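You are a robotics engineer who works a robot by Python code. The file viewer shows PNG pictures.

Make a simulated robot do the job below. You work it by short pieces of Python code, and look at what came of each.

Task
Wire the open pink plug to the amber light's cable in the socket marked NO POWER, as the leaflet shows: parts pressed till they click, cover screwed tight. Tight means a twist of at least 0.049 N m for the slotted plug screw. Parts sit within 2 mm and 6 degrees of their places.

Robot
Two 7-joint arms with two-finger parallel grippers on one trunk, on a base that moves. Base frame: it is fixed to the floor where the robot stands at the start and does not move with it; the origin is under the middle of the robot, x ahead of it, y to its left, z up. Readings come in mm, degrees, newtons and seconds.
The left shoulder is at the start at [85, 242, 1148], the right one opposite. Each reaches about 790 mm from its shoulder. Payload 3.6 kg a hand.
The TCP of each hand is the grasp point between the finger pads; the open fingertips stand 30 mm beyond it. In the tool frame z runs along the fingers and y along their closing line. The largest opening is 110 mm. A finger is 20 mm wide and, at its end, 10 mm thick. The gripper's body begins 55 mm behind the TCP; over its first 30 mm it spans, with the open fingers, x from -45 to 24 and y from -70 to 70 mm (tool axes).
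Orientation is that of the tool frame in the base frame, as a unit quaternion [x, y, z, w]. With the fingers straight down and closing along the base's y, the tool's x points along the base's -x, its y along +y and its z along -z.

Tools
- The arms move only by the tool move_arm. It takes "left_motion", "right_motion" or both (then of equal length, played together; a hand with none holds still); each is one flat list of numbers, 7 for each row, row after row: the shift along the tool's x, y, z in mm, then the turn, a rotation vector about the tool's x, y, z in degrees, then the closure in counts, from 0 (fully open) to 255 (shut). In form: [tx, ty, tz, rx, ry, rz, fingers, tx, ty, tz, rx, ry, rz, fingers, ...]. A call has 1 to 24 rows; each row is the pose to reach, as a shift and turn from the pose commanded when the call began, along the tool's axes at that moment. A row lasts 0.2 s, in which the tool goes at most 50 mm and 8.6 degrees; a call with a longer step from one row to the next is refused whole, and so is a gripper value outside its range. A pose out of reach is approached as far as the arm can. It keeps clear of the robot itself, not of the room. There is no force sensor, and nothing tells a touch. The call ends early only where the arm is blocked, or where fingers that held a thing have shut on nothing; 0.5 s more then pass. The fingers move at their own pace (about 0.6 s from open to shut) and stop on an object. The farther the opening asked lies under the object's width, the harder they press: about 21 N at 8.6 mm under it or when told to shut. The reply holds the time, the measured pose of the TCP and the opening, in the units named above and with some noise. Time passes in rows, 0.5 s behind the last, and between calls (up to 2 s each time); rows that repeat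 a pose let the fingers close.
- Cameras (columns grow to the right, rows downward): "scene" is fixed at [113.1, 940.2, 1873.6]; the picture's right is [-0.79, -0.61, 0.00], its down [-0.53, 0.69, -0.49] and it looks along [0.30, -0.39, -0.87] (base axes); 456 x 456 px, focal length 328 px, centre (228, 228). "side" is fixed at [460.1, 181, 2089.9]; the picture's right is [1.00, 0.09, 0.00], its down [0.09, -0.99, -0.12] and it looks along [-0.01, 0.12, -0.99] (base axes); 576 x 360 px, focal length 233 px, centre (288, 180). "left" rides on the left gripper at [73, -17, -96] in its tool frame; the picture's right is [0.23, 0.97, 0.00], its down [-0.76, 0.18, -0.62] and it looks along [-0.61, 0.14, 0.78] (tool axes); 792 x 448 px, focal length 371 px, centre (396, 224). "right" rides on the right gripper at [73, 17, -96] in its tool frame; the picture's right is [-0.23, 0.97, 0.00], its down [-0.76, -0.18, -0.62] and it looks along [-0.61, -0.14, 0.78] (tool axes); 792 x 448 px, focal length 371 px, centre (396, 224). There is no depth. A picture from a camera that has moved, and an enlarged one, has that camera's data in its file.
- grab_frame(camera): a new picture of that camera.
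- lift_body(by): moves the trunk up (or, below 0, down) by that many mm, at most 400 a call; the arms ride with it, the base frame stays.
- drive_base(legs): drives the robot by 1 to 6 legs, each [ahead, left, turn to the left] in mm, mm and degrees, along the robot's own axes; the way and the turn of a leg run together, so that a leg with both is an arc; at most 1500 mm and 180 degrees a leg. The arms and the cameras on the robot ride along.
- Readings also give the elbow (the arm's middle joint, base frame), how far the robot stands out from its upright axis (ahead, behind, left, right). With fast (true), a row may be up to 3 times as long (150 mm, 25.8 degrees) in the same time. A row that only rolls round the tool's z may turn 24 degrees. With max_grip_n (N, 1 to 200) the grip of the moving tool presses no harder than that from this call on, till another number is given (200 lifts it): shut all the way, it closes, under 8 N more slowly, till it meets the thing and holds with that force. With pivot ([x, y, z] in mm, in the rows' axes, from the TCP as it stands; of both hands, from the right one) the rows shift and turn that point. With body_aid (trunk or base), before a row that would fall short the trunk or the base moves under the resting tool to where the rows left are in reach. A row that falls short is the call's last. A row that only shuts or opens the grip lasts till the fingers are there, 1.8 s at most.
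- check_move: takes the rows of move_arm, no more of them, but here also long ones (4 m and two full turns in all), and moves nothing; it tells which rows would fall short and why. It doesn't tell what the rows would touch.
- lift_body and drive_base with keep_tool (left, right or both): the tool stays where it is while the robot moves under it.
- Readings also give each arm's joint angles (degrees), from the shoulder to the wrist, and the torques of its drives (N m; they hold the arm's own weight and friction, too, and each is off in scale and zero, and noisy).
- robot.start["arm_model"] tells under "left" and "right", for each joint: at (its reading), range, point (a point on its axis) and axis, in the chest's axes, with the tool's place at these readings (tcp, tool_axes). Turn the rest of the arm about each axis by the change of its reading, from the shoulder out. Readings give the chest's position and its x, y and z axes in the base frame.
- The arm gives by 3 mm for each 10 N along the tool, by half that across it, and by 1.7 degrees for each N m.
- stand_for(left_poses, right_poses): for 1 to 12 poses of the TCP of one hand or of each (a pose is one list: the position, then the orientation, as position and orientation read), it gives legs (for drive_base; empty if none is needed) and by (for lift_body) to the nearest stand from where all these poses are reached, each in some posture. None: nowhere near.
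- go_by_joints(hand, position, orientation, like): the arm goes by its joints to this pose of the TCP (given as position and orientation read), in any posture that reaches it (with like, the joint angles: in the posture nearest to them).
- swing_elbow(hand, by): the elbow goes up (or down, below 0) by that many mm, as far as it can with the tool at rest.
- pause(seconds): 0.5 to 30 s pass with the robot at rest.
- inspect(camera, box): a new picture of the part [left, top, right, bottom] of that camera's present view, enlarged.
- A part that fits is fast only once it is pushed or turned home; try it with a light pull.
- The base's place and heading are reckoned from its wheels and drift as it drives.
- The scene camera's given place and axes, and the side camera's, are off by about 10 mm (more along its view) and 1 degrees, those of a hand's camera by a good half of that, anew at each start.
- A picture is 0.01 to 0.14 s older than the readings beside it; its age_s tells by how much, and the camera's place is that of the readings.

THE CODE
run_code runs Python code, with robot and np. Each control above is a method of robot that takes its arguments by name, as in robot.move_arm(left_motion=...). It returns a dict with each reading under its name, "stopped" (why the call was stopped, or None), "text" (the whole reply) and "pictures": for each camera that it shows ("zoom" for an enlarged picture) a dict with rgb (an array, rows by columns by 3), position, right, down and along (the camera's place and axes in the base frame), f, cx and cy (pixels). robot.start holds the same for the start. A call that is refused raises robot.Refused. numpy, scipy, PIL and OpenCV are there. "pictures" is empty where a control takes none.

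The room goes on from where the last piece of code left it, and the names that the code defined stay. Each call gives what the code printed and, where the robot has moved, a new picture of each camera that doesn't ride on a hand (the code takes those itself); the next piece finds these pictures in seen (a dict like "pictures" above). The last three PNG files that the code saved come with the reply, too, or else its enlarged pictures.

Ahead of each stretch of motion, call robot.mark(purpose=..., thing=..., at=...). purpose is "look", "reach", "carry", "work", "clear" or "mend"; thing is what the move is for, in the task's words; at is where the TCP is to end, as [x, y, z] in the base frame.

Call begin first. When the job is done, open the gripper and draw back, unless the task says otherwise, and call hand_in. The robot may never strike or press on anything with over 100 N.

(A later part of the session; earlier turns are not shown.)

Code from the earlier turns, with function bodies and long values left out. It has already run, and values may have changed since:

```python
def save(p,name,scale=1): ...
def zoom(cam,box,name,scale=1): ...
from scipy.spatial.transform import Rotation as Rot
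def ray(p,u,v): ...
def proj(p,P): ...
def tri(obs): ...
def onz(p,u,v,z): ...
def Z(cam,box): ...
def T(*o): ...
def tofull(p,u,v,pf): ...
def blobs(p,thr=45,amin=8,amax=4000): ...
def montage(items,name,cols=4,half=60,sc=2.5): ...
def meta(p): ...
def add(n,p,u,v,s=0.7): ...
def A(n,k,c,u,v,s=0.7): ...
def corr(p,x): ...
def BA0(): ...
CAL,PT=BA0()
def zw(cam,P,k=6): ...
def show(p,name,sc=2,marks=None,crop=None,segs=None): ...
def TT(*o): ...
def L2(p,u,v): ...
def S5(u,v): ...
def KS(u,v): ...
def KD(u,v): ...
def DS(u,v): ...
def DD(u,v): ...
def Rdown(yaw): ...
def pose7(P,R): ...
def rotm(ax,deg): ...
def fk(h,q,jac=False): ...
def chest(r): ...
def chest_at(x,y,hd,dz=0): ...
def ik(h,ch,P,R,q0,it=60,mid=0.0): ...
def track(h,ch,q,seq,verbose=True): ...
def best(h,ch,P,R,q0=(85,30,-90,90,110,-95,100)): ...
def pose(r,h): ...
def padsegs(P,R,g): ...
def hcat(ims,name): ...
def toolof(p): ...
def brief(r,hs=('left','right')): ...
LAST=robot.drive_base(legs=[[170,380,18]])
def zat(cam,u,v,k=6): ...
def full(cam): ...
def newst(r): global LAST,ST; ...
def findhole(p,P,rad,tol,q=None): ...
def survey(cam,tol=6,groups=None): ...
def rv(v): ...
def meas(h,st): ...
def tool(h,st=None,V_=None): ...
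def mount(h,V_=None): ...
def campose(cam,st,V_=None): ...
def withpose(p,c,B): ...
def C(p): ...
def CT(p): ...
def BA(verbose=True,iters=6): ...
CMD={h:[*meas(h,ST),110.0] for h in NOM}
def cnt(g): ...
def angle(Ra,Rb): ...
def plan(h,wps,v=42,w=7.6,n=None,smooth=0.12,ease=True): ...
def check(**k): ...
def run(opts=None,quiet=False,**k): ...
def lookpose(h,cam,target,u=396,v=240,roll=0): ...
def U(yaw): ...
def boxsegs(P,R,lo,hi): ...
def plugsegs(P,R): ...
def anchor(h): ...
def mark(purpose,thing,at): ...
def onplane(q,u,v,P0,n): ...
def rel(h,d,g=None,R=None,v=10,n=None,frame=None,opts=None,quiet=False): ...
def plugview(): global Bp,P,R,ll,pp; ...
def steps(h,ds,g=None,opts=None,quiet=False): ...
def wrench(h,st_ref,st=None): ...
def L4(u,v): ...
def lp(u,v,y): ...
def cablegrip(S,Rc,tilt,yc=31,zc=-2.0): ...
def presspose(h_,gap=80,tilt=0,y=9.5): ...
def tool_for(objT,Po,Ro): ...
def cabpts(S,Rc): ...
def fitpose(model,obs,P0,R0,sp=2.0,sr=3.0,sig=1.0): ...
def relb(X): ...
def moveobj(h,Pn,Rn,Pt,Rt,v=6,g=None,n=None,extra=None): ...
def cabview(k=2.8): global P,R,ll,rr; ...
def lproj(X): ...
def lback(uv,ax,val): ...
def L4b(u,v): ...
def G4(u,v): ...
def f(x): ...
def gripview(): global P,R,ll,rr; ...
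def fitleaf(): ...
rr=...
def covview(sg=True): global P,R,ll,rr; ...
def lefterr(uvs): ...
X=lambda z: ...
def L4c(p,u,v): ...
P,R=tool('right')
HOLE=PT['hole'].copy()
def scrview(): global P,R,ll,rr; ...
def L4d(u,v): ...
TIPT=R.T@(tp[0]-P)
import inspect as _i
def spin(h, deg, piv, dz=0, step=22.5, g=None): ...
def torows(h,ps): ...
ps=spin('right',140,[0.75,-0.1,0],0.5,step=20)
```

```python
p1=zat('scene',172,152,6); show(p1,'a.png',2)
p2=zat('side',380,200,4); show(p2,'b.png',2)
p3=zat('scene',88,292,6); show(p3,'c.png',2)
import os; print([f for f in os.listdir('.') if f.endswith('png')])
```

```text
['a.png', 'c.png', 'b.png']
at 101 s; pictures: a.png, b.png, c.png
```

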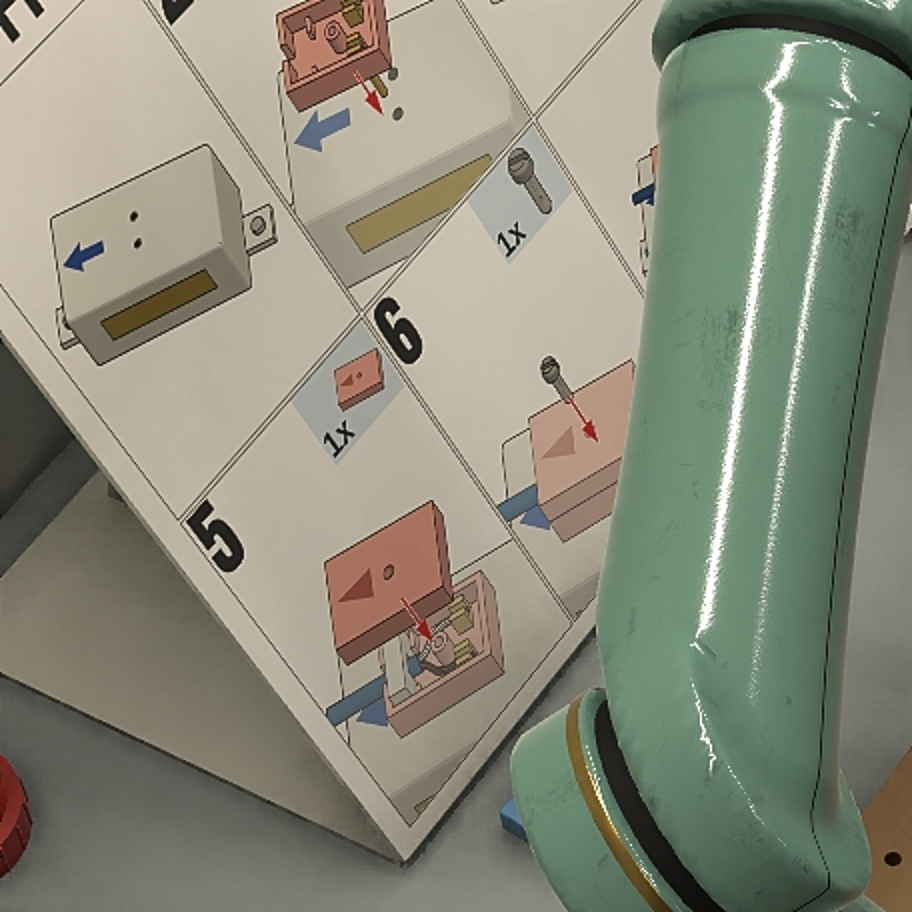

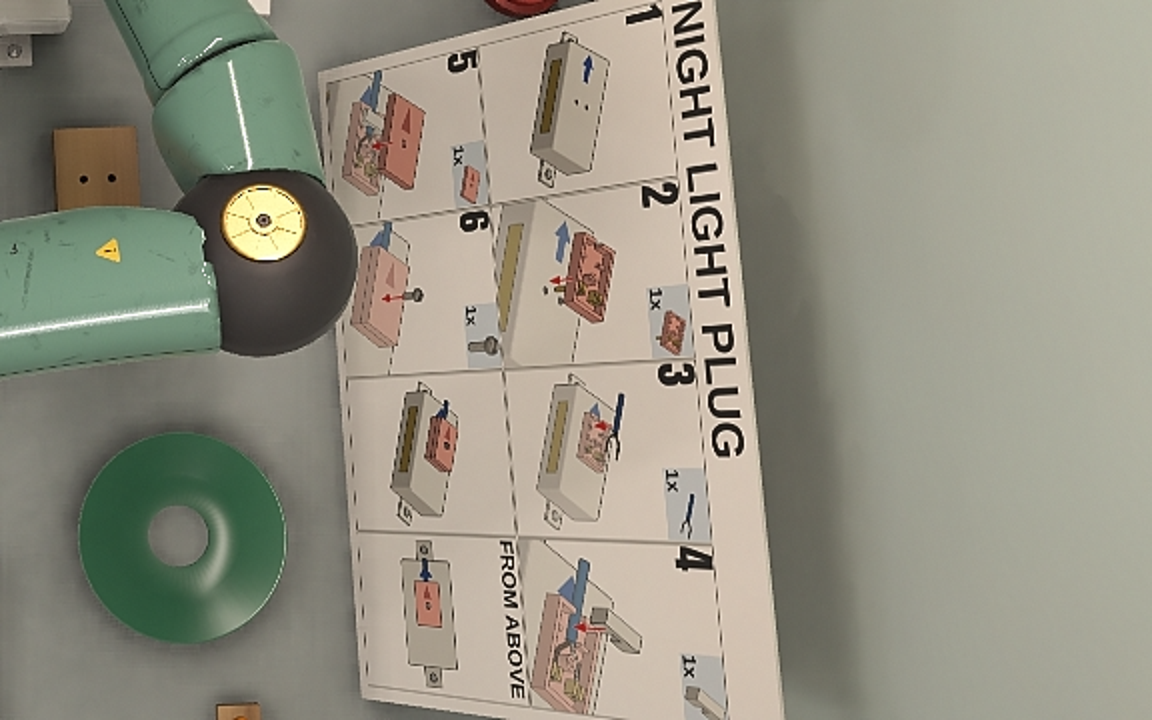

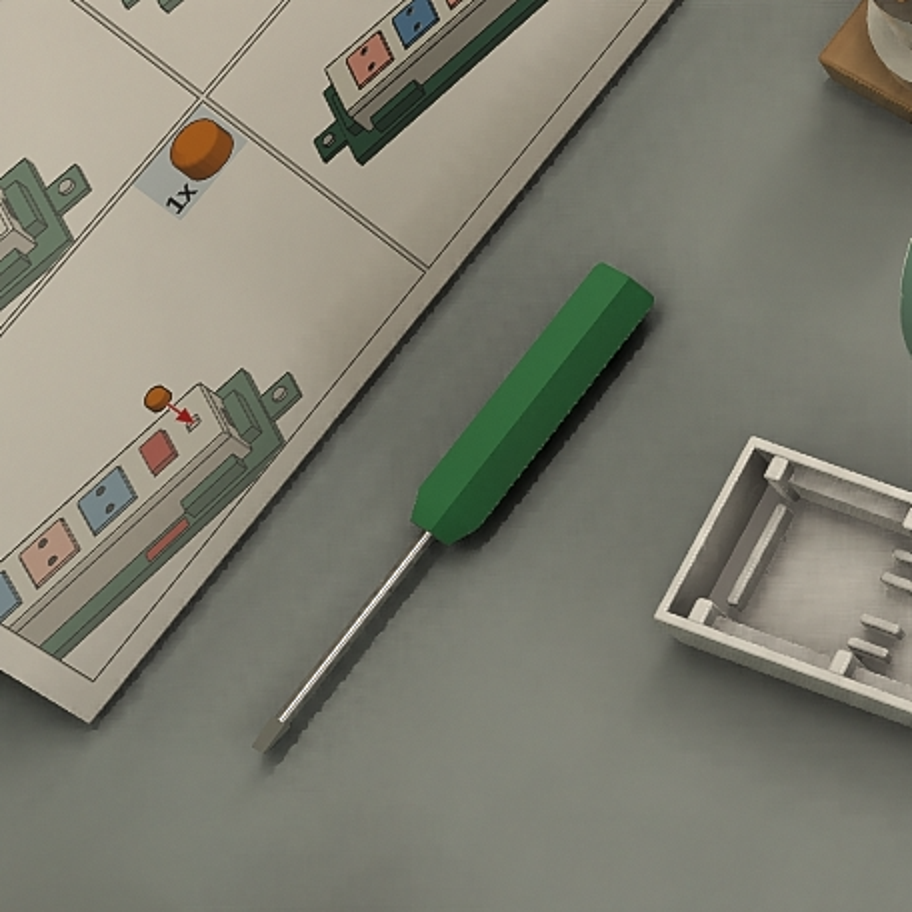

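```python
HEADZ={61:tool('right')[0][2]-27.3}
P0,R0,_=CMD['right']; save=list(CMD['right'])
pre=[(P0+[0,0,2.7],R0,0),(P0+[0,0,2.7],R0,15)]
CMD['right']=list(pre[-1]); ps=pre+spin('right',-305,[0.75,-0.1,0],0,step=23.5); CMD['right']=save
if check(right=ps):
    mark('work','slotted plug screw',ps[-1][0])
    run(right=ps)
    survey('right',4); survey('left',4); BA(False); scrview(); print(relb(P+R@TIPT)-relb(HOLE), wrench('right',[54,55,57]))
    r=robot.grab_frame(camera='left'); print(r.keys()); print(r['text'][:600])
```

```text
check: 15 rows every row is in reach
t 104.4 stopped None base [191.1, 416.2, 17.8] chest [251.8, 436.3, 1151.7]
  right [546.6 524.2 893.1] rpy [ -0.31   0.08 -59.59] gap 15.3 q [69.8, 12.7, -72.7, 113.6, 120.3, -141.2, -135.4] tq [10.36, -2.44, 5.73, 1.96, -0.02, -0.1, 0.38]
   right meas-cmd [ 0.9  0.8 -0.5] rot [-0.04  0.24  0.29]
survey right 62 
survey left 62 p1L:0.5/1.04 p1R:0.5/1.00
cost 276.3
tool [ 0.99  0.89 33.37]
[  0.45   1.66 -11.79] [-0.3  1.4 -0.4]
dict_keys(['stopped', 'text', 'taken', 'pictures'])
taken
at 104 s; pictures: scene, side, a.png, b.png
```

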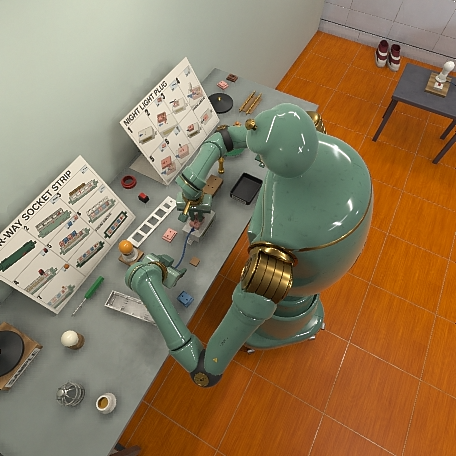

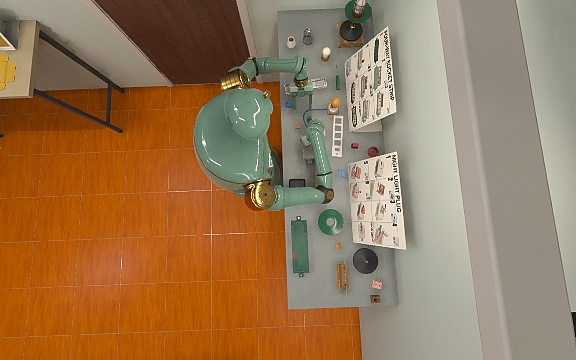

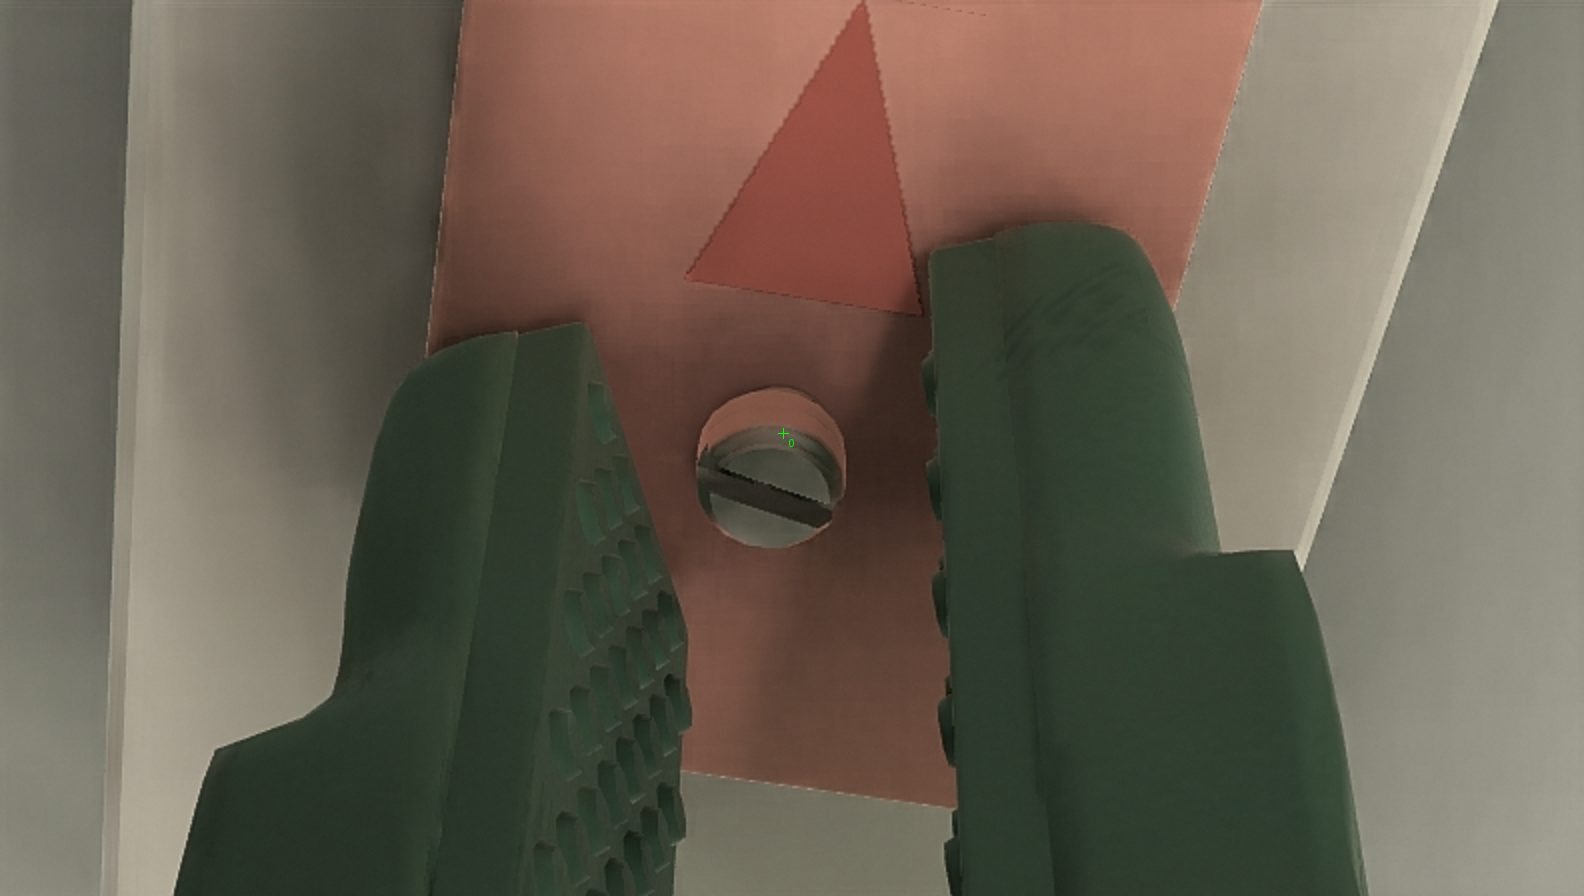

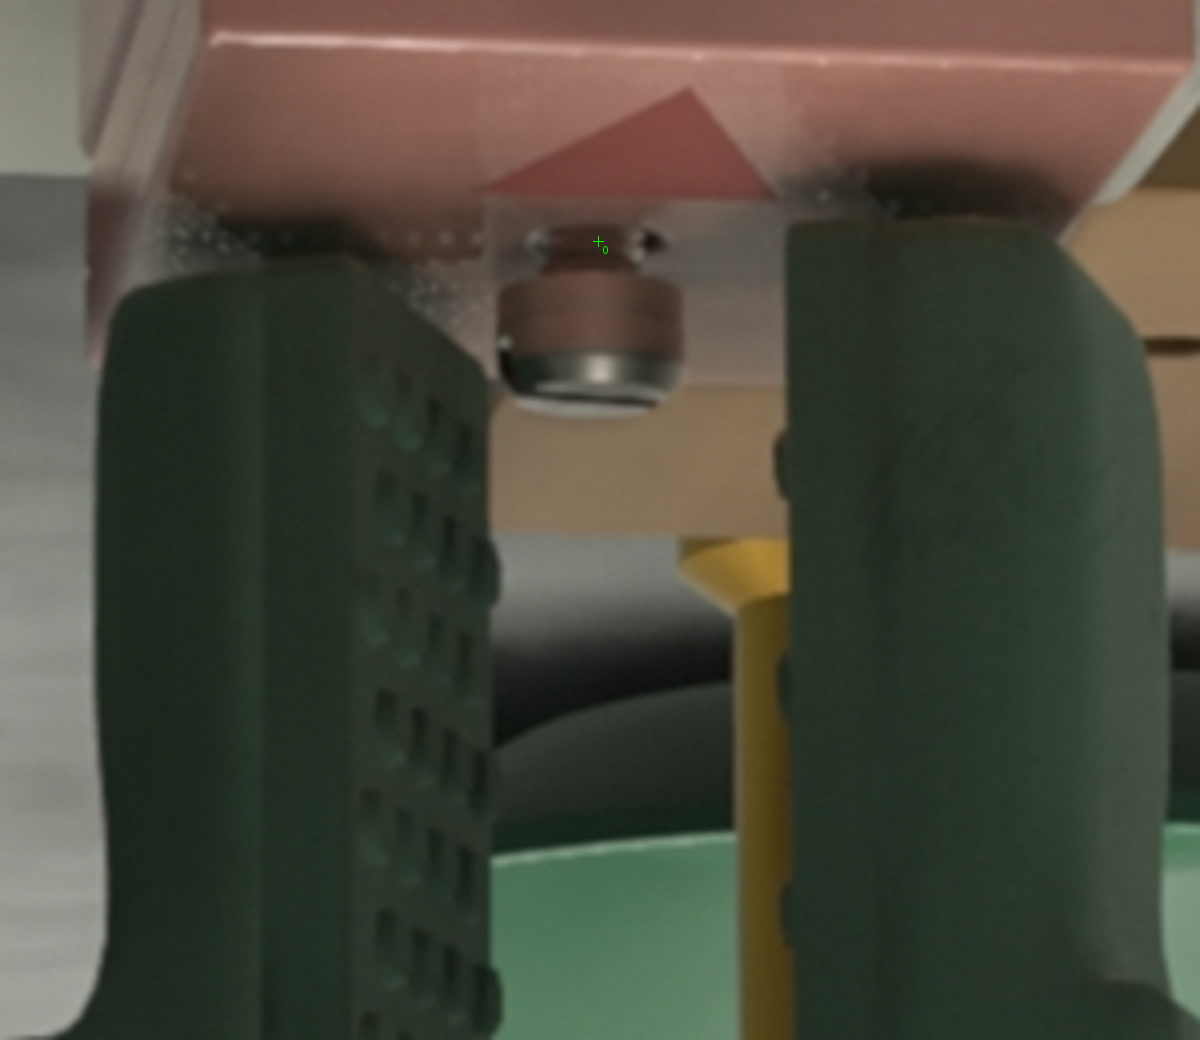

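```python
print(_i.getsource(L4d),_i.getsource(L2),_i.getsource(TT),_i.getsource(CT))
X=TT(L2(rr,771,498),L4d(590,399)); print(X)
X=X[0] if isinstance(X,tuple) else X
print('rel hole',relb(X)-relb(HOLE),'in tool',R.T@(X-P),'cmd',CMD['right'][0],P)
```

```text
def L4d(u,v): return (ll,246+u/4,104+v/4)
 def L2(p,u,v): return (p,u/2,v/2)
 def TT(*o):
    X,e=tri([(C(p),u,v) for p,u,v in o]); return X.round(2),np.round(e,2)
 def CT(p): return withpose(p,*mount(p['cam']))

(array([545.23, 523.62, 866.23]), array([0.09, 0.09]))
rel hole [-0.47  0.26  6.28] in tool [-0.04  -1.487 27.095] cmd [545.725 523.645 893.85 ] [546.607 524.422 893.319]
at 104 s; pictures: none, as the robot has not moved
```

```python
SCR=np.array([545.23,523.62,866.23])
def fwd(z,yaw0=300,deg=315,off0=(-0.4,-0.3),off1=(-0.1,0.3),g=0,dz=0.9,step=22.5):
    n=int(np.ceil(deg/step)); a=np.array([*(SCR[:2]+off0),z]); b=np.array([*(SCR[:2]+off1),z-dz])
    ps=[(a,Rdown(yaw0),CMD['right'][2]-4),(a,Rdown(yaw0),g)]
    for i in range(1,n+1): s=i/n; ps.append((a+(b-a)*s,Rdown(yaw0-deg*s),g))
    return ps
print(angle(Rdown(300),CMD['right'][1]))
ps=fwd(893.9); ps[0]=(ps[0][0],ps[0][1],12)
if check(right=ps):
    mark('work','slotted plug screw',ps[-1][0])
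    run(right=ps)
    survey('right',4); survey('left',4); BA(False); scrview(); print(P-SCR, wrench('right',[54,55,57]))
    os.remove('b.png')
```

```text
4.344718493004688e-15
check: 16 rows every row is in reach
t 108.4 stopped None base [191.1, 416.1, 17.8] chest [251.8, 436.2, 1151.3]
  right [545.  524.4 893.2] rpy [  0.11   0.01 -14.95] gap 6.2 q [109.4, 11.5, -110.9, 114.1, 113.7, -81.6, 157.3] tq [12.29, 0.66, 6.0, -1.27, -0.19, -0.05, 0.42]
   right meas-cmd [0.5 0.2 0. ] rot [ 0.12 -0.01 -0.01]
survey right 63 p1L:0.7/1.17 p1R:0.7/1.16 blkN:0.9/1.14 blkF:0.9/1.19
survey left 63 p1L:0.6/1.03 p1R:0.6/1.00 blkF:0.8/1.02
cost 279.3
tool [ 0.22  0.28 33.58]
[ 0.679  0.103 27.293] [2.6 1.9 0.9]
at 108 s; pictures: scene, side, a.png
```

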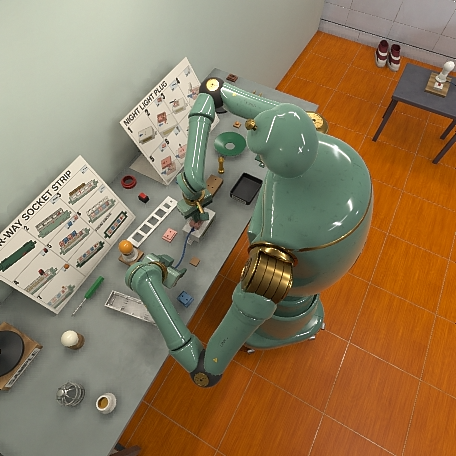

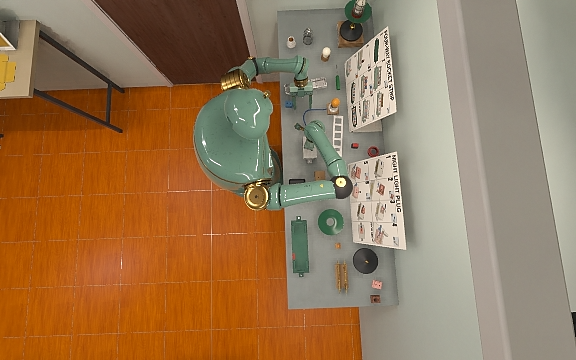

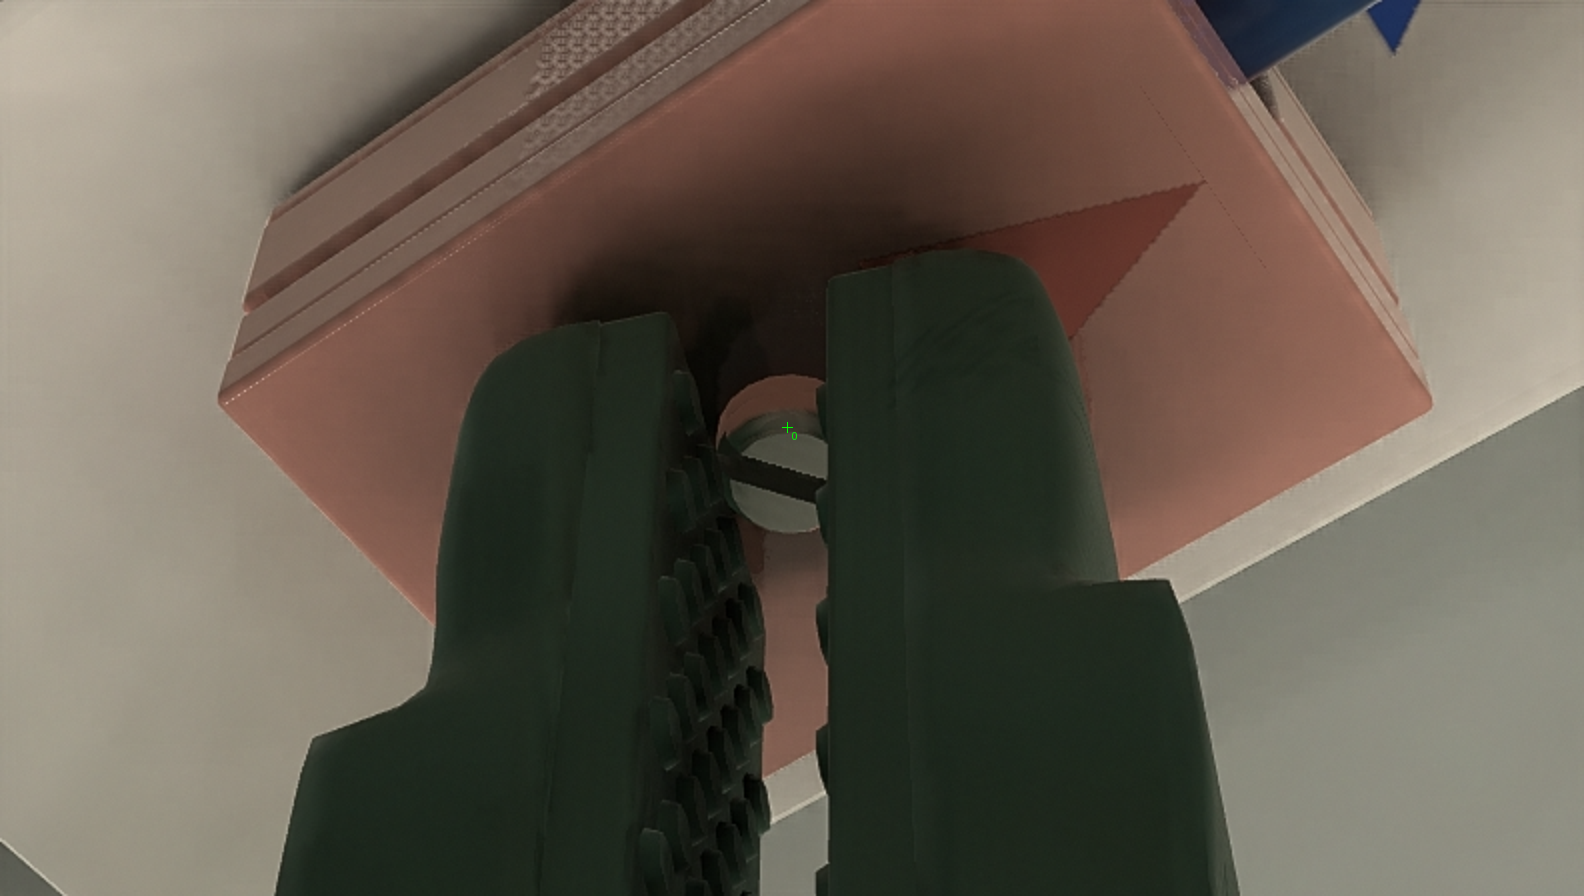

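```python
def back(z,yaw1=300,off=(-0.6,-0.5),g=15,up=0,step=23.5,yaw0=-15):
    P0,R0,g0=CMD['right']; a=P0+[0,0,up]; b=np.array([*(SCR[:2]+off),z]); deg=yaw1-yaw0; n=int(np.ceil(deg/step))
    ps=([(a,R0,g0)] if up>1.2 else [])+[(a,R0,g)]
    for i in range(1,n+1): s=i/n; ps.append((a+(b-a)*s,Rdown(yaw0+deg*s),g))
    return ps
ps=back(893.5,up=0.4)
if check(right=ps):
    mark('work','slotted plug screw',ps[-1][0])
    run(right=ps)
    survey('right',4); survey('left',4); BA(False); scrview(); print(P-SCR, wrench('right',[54,55,57]))
```

```text
check: 15 rows every row is in reach
t 112.4 stopped None base [191.1, 416.2, 17.8] chest [251.6, 436.1, 1151.8]
  right [545.4 523.3 894.5] rpy [  0.2    0.11 -60.  ] gap 15.1 q [69.6, 12.9, -72.7, 114.6, 120.2, -141.6, -134.5] tq [11.69, -2.04, 5.47, 2.15, 0.02, 0.0, 0.27]
   right meas-cmd [ 1.2 -1.1  0.6] rot [ 0.15 -0.13  0.01]
survey right 64 
survey left 64 p1L:0.4/1.03 p1R:0.5/0.99 blkF:0.6/0.97
cost 280.1
tool [-0.03 -1.37 34.15]
[ 0.644 -1.569 27.868] [-0.5  0.6  1.1]
at 112 s; pictures: scene, side, a.png, b.png
```

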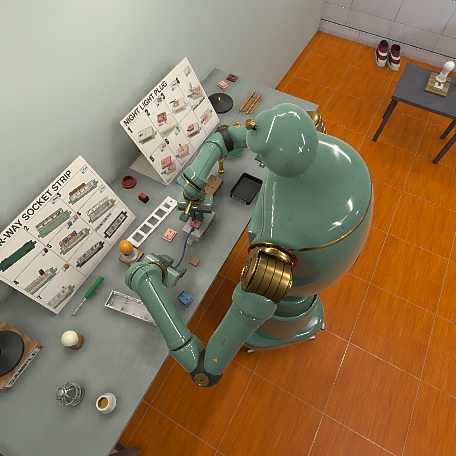

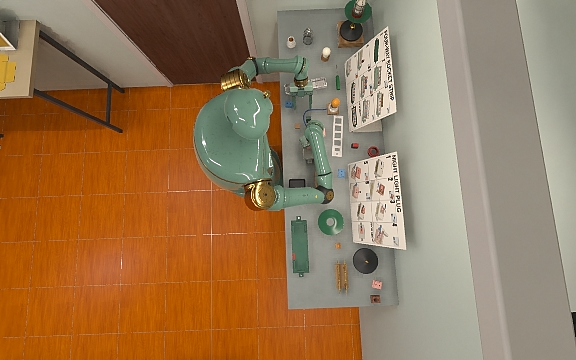

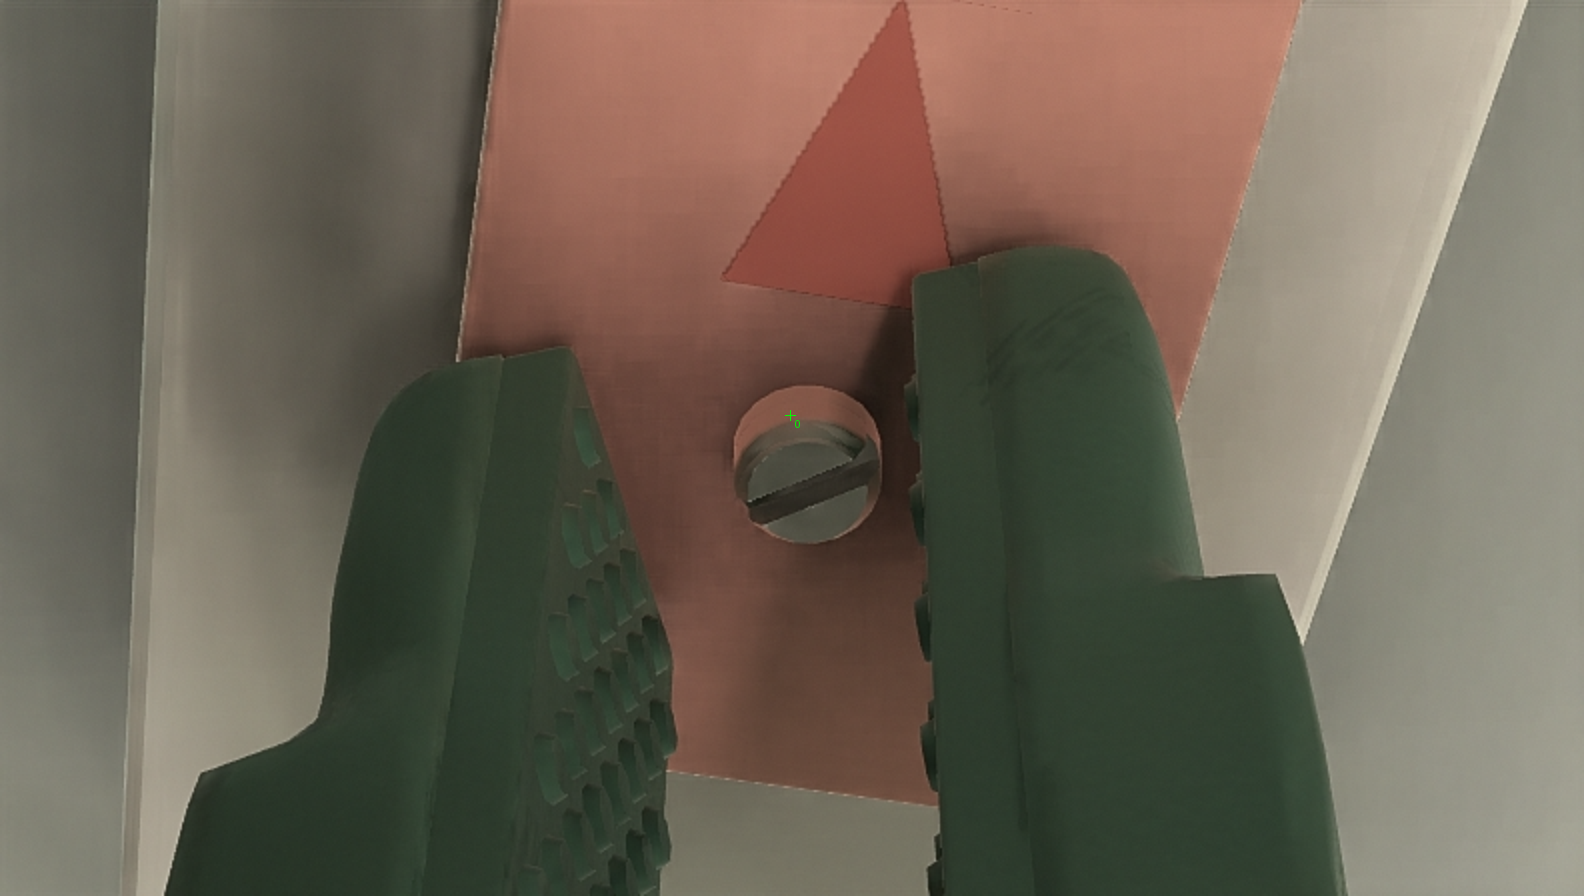

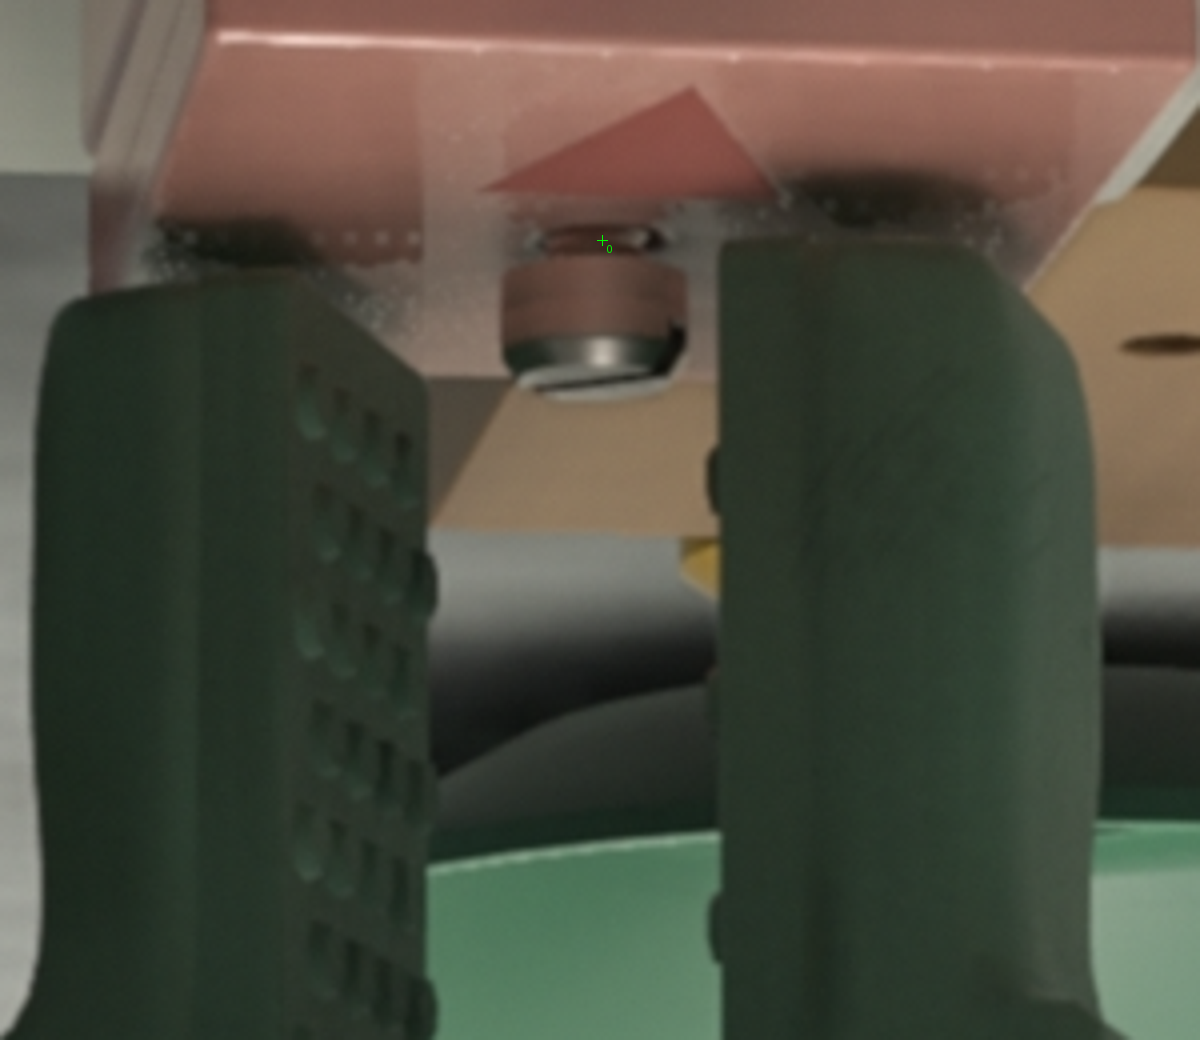

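```python
SCR[2]=865.63
xt=onz(CT(rr),808/2,493/2,28.4); print('screw in tool',xt); d=R@[xt[0],xt[1],0]; print(d)
c=CMD['right'][0]+d*0.9; print(c-SCR)
ps=fwd(893.0,off0=(c-SCR)[:2],off1=(-0.2,0.2),dz=1.2); ps[0]=(ps[0][0],ps[0][1],12)
if check(right=ps):
    mark('work','slotted plug screw',ps[-1][0])
    run(right=ps)
    survey('right',4); survey('left',4); BA(False); scrview(); print(P-SCR, wrench('right',[54,55,57]))
    os.remove('b.png')
```

```text
screw in tool [ 0.207  1.115 28.4  ]
[0.862 0.737 0.004]
[ 0.176  0.163 27.874]
check: 16 rows every row is in reach
t 116.4 stopped None base [191.1, 416.1, 17.8] chest [251.7, 436.0, 1151.6]
  right [545.4 524.2 892.4] rpy [  0.     0.   -14.93] gap 6.2 q [108.6, 11.6, -110.4, 113.9, 113.7, -82.6, 157.5] tq [12.12, 1.13, 5.88, -0.35, -0.14, 0.07, 0.43]
   right meas-cmd [0.7 0.  1. ] rot [0.01 0.05 0.08]
survey right 65 p1L:0.6/1.18 p1R:0.5/1.17 blkN:0.5/1.15 blkF:0.6/1.17
survey left 65 p1L:0.4/1.03 p1R:0.5/0.98 blkF:0.6/1.01
cost 282.4
tool [-0.17  0.07 32.66]
[ 0.325 -0.155 26.973] [1.7 1.5 0.8]
at 116 s; pictures: scene, side, a.png
```

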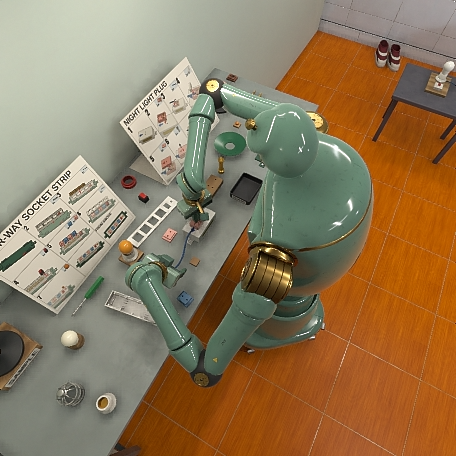

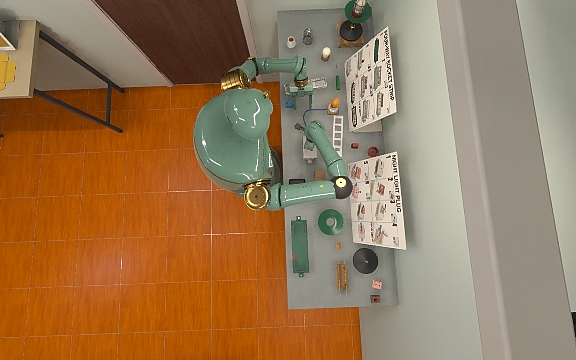

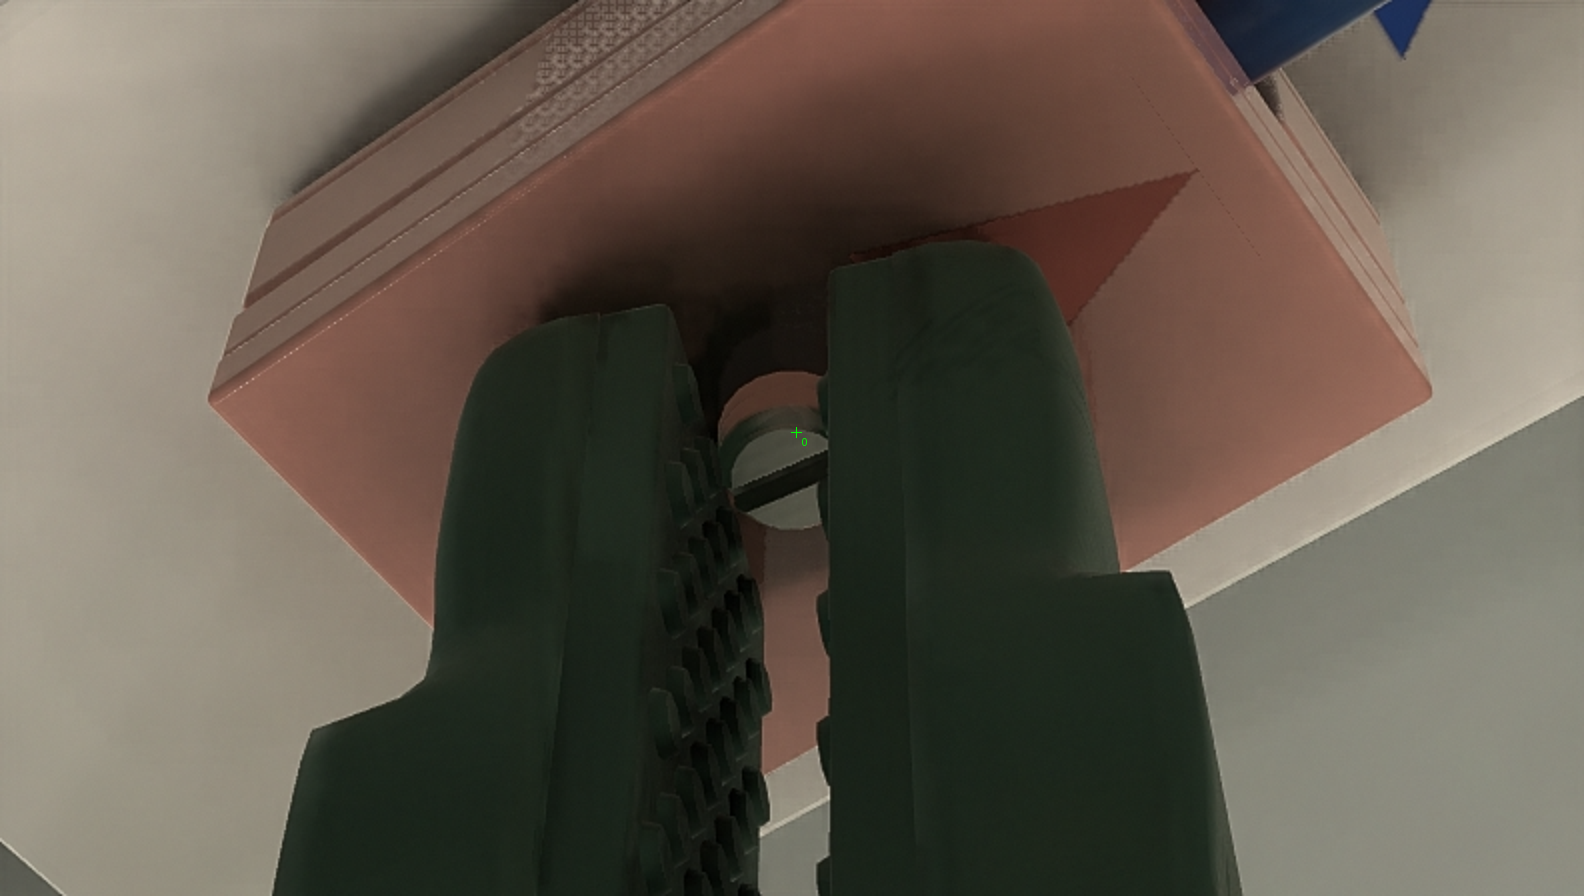

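```python
ps=back(892.3,off=(0,0),up=0.7)
if check(right=ps):
    mark('work','slotted plug screw',ps[-1][0])
    run(right=ps)
    survey('right',4); survey('left',4); BA(False); scrview(); print(P-SCR, wrench('right',[54,55,57]))
```

```text
check: 15 rows every row is in reach
t 120.1 stopped None base [191.1, 416.2, 17.8] chest [251.6, 436.3, 1152.1]
  right [545.4 524.5 892.7] rpy [ -0.11   0.2  -59.65] gap 15.3 q [70.2, 13.0, -73.3, 113.9, 119.7, -140.0, -135.9] tq [10.75, -1.42, 5.34, 2.7, 0.0, -0.07, 0.41]
   right meas-cmd [ 0.8  0.4 -0.1] rot [0.06 0.17 0.3 ]
survey right 66 
survey left 66 p1L:0.4/1.03 p1R:0.4/0.99 blkF:0.5/0.91
cost 282.9
tool [ 0.37  0.56 32.3 ]
[ 0.797  0.402 26.618] [-0.5 -0.6  0.5]
at 120 s; pictures: scene, side, a.png, b.png
```

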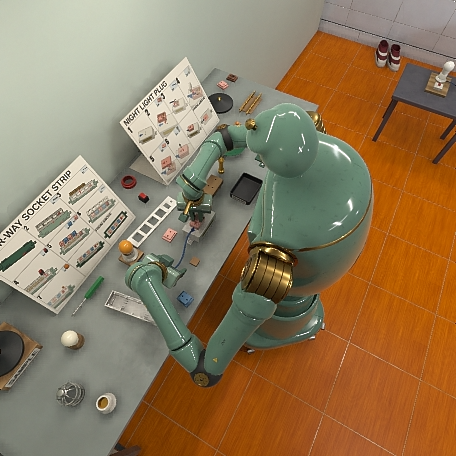

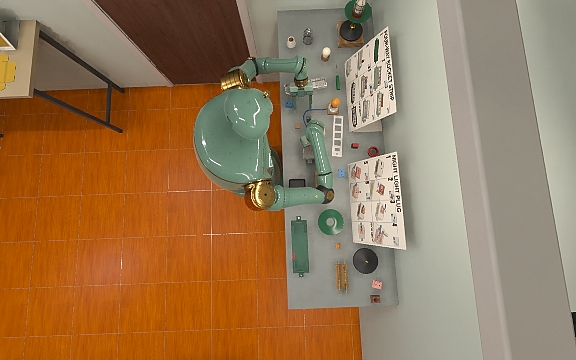

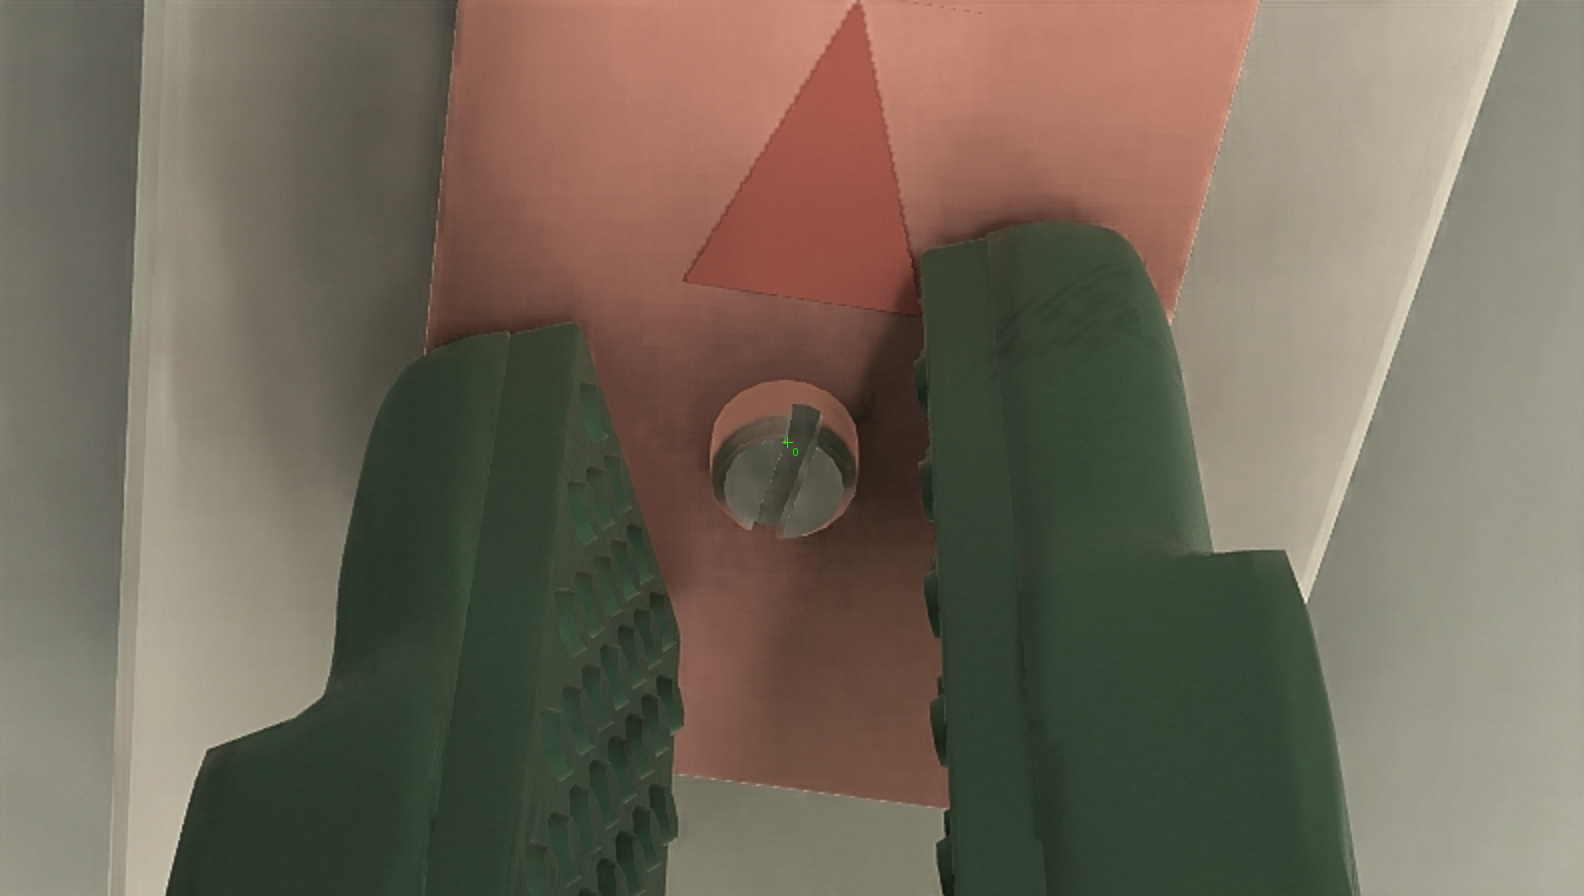

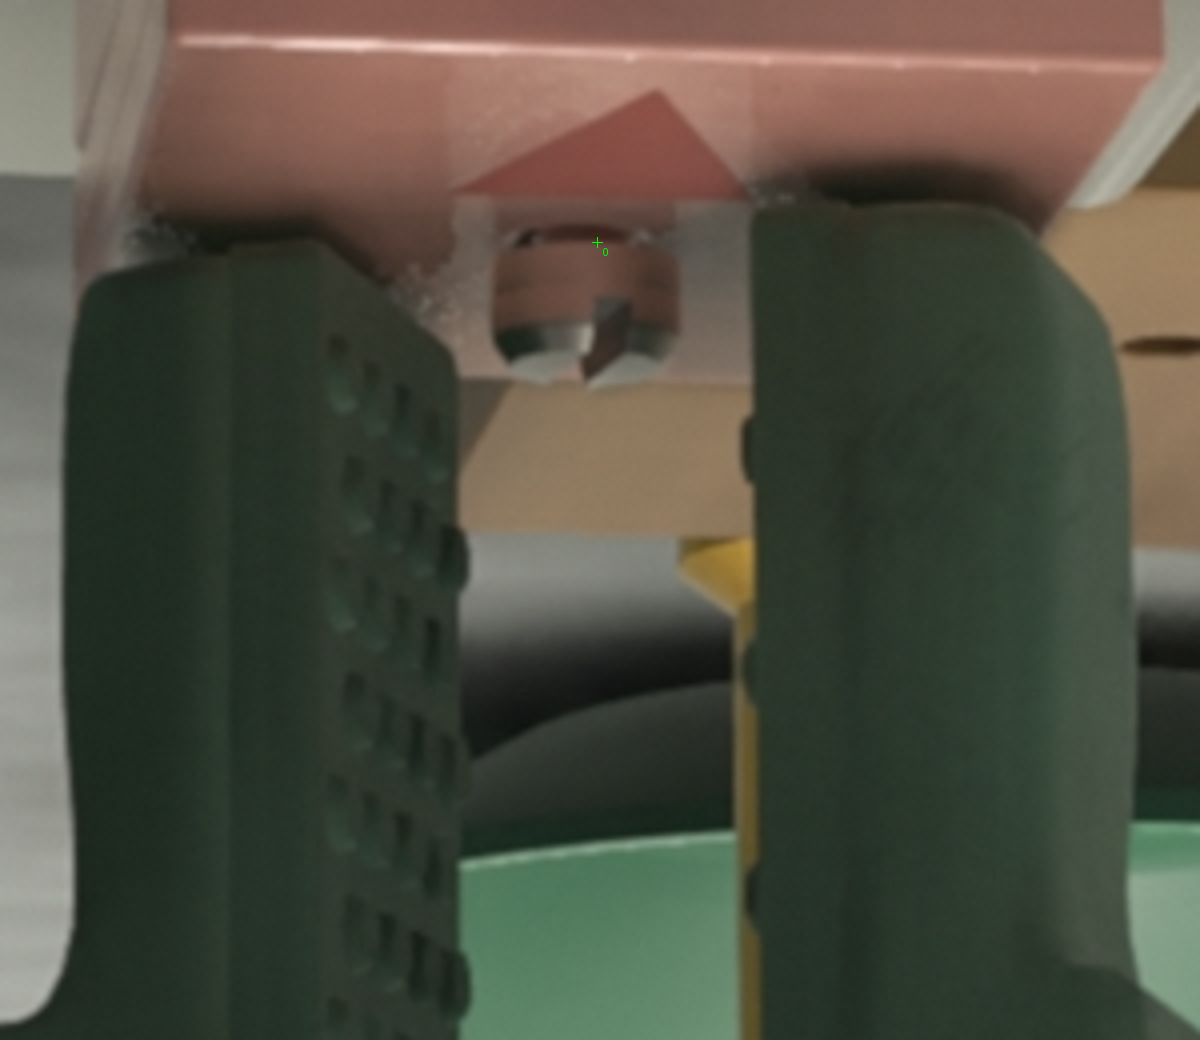

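```python
l6=zw('left',HOLE+[0,0,-8],6); show(l6,'a.png',2)
r3=zw('right',HOLE,2.2); show(r3,'b.png',2)
s6=zw('scene',HOLE,6); show(s6,'c.png',4,crop=(114,114,342,342))
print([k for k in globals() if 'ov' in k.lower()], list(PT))
```

```text
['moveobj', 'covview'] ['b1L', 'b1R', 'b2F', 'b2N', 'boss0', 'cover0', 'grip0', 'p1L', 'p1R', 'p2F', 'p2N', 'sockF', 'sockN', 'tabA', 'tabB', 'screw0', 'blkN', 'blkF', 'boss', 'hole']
at 120 s; pictures: a.png, b.png, c.png
```

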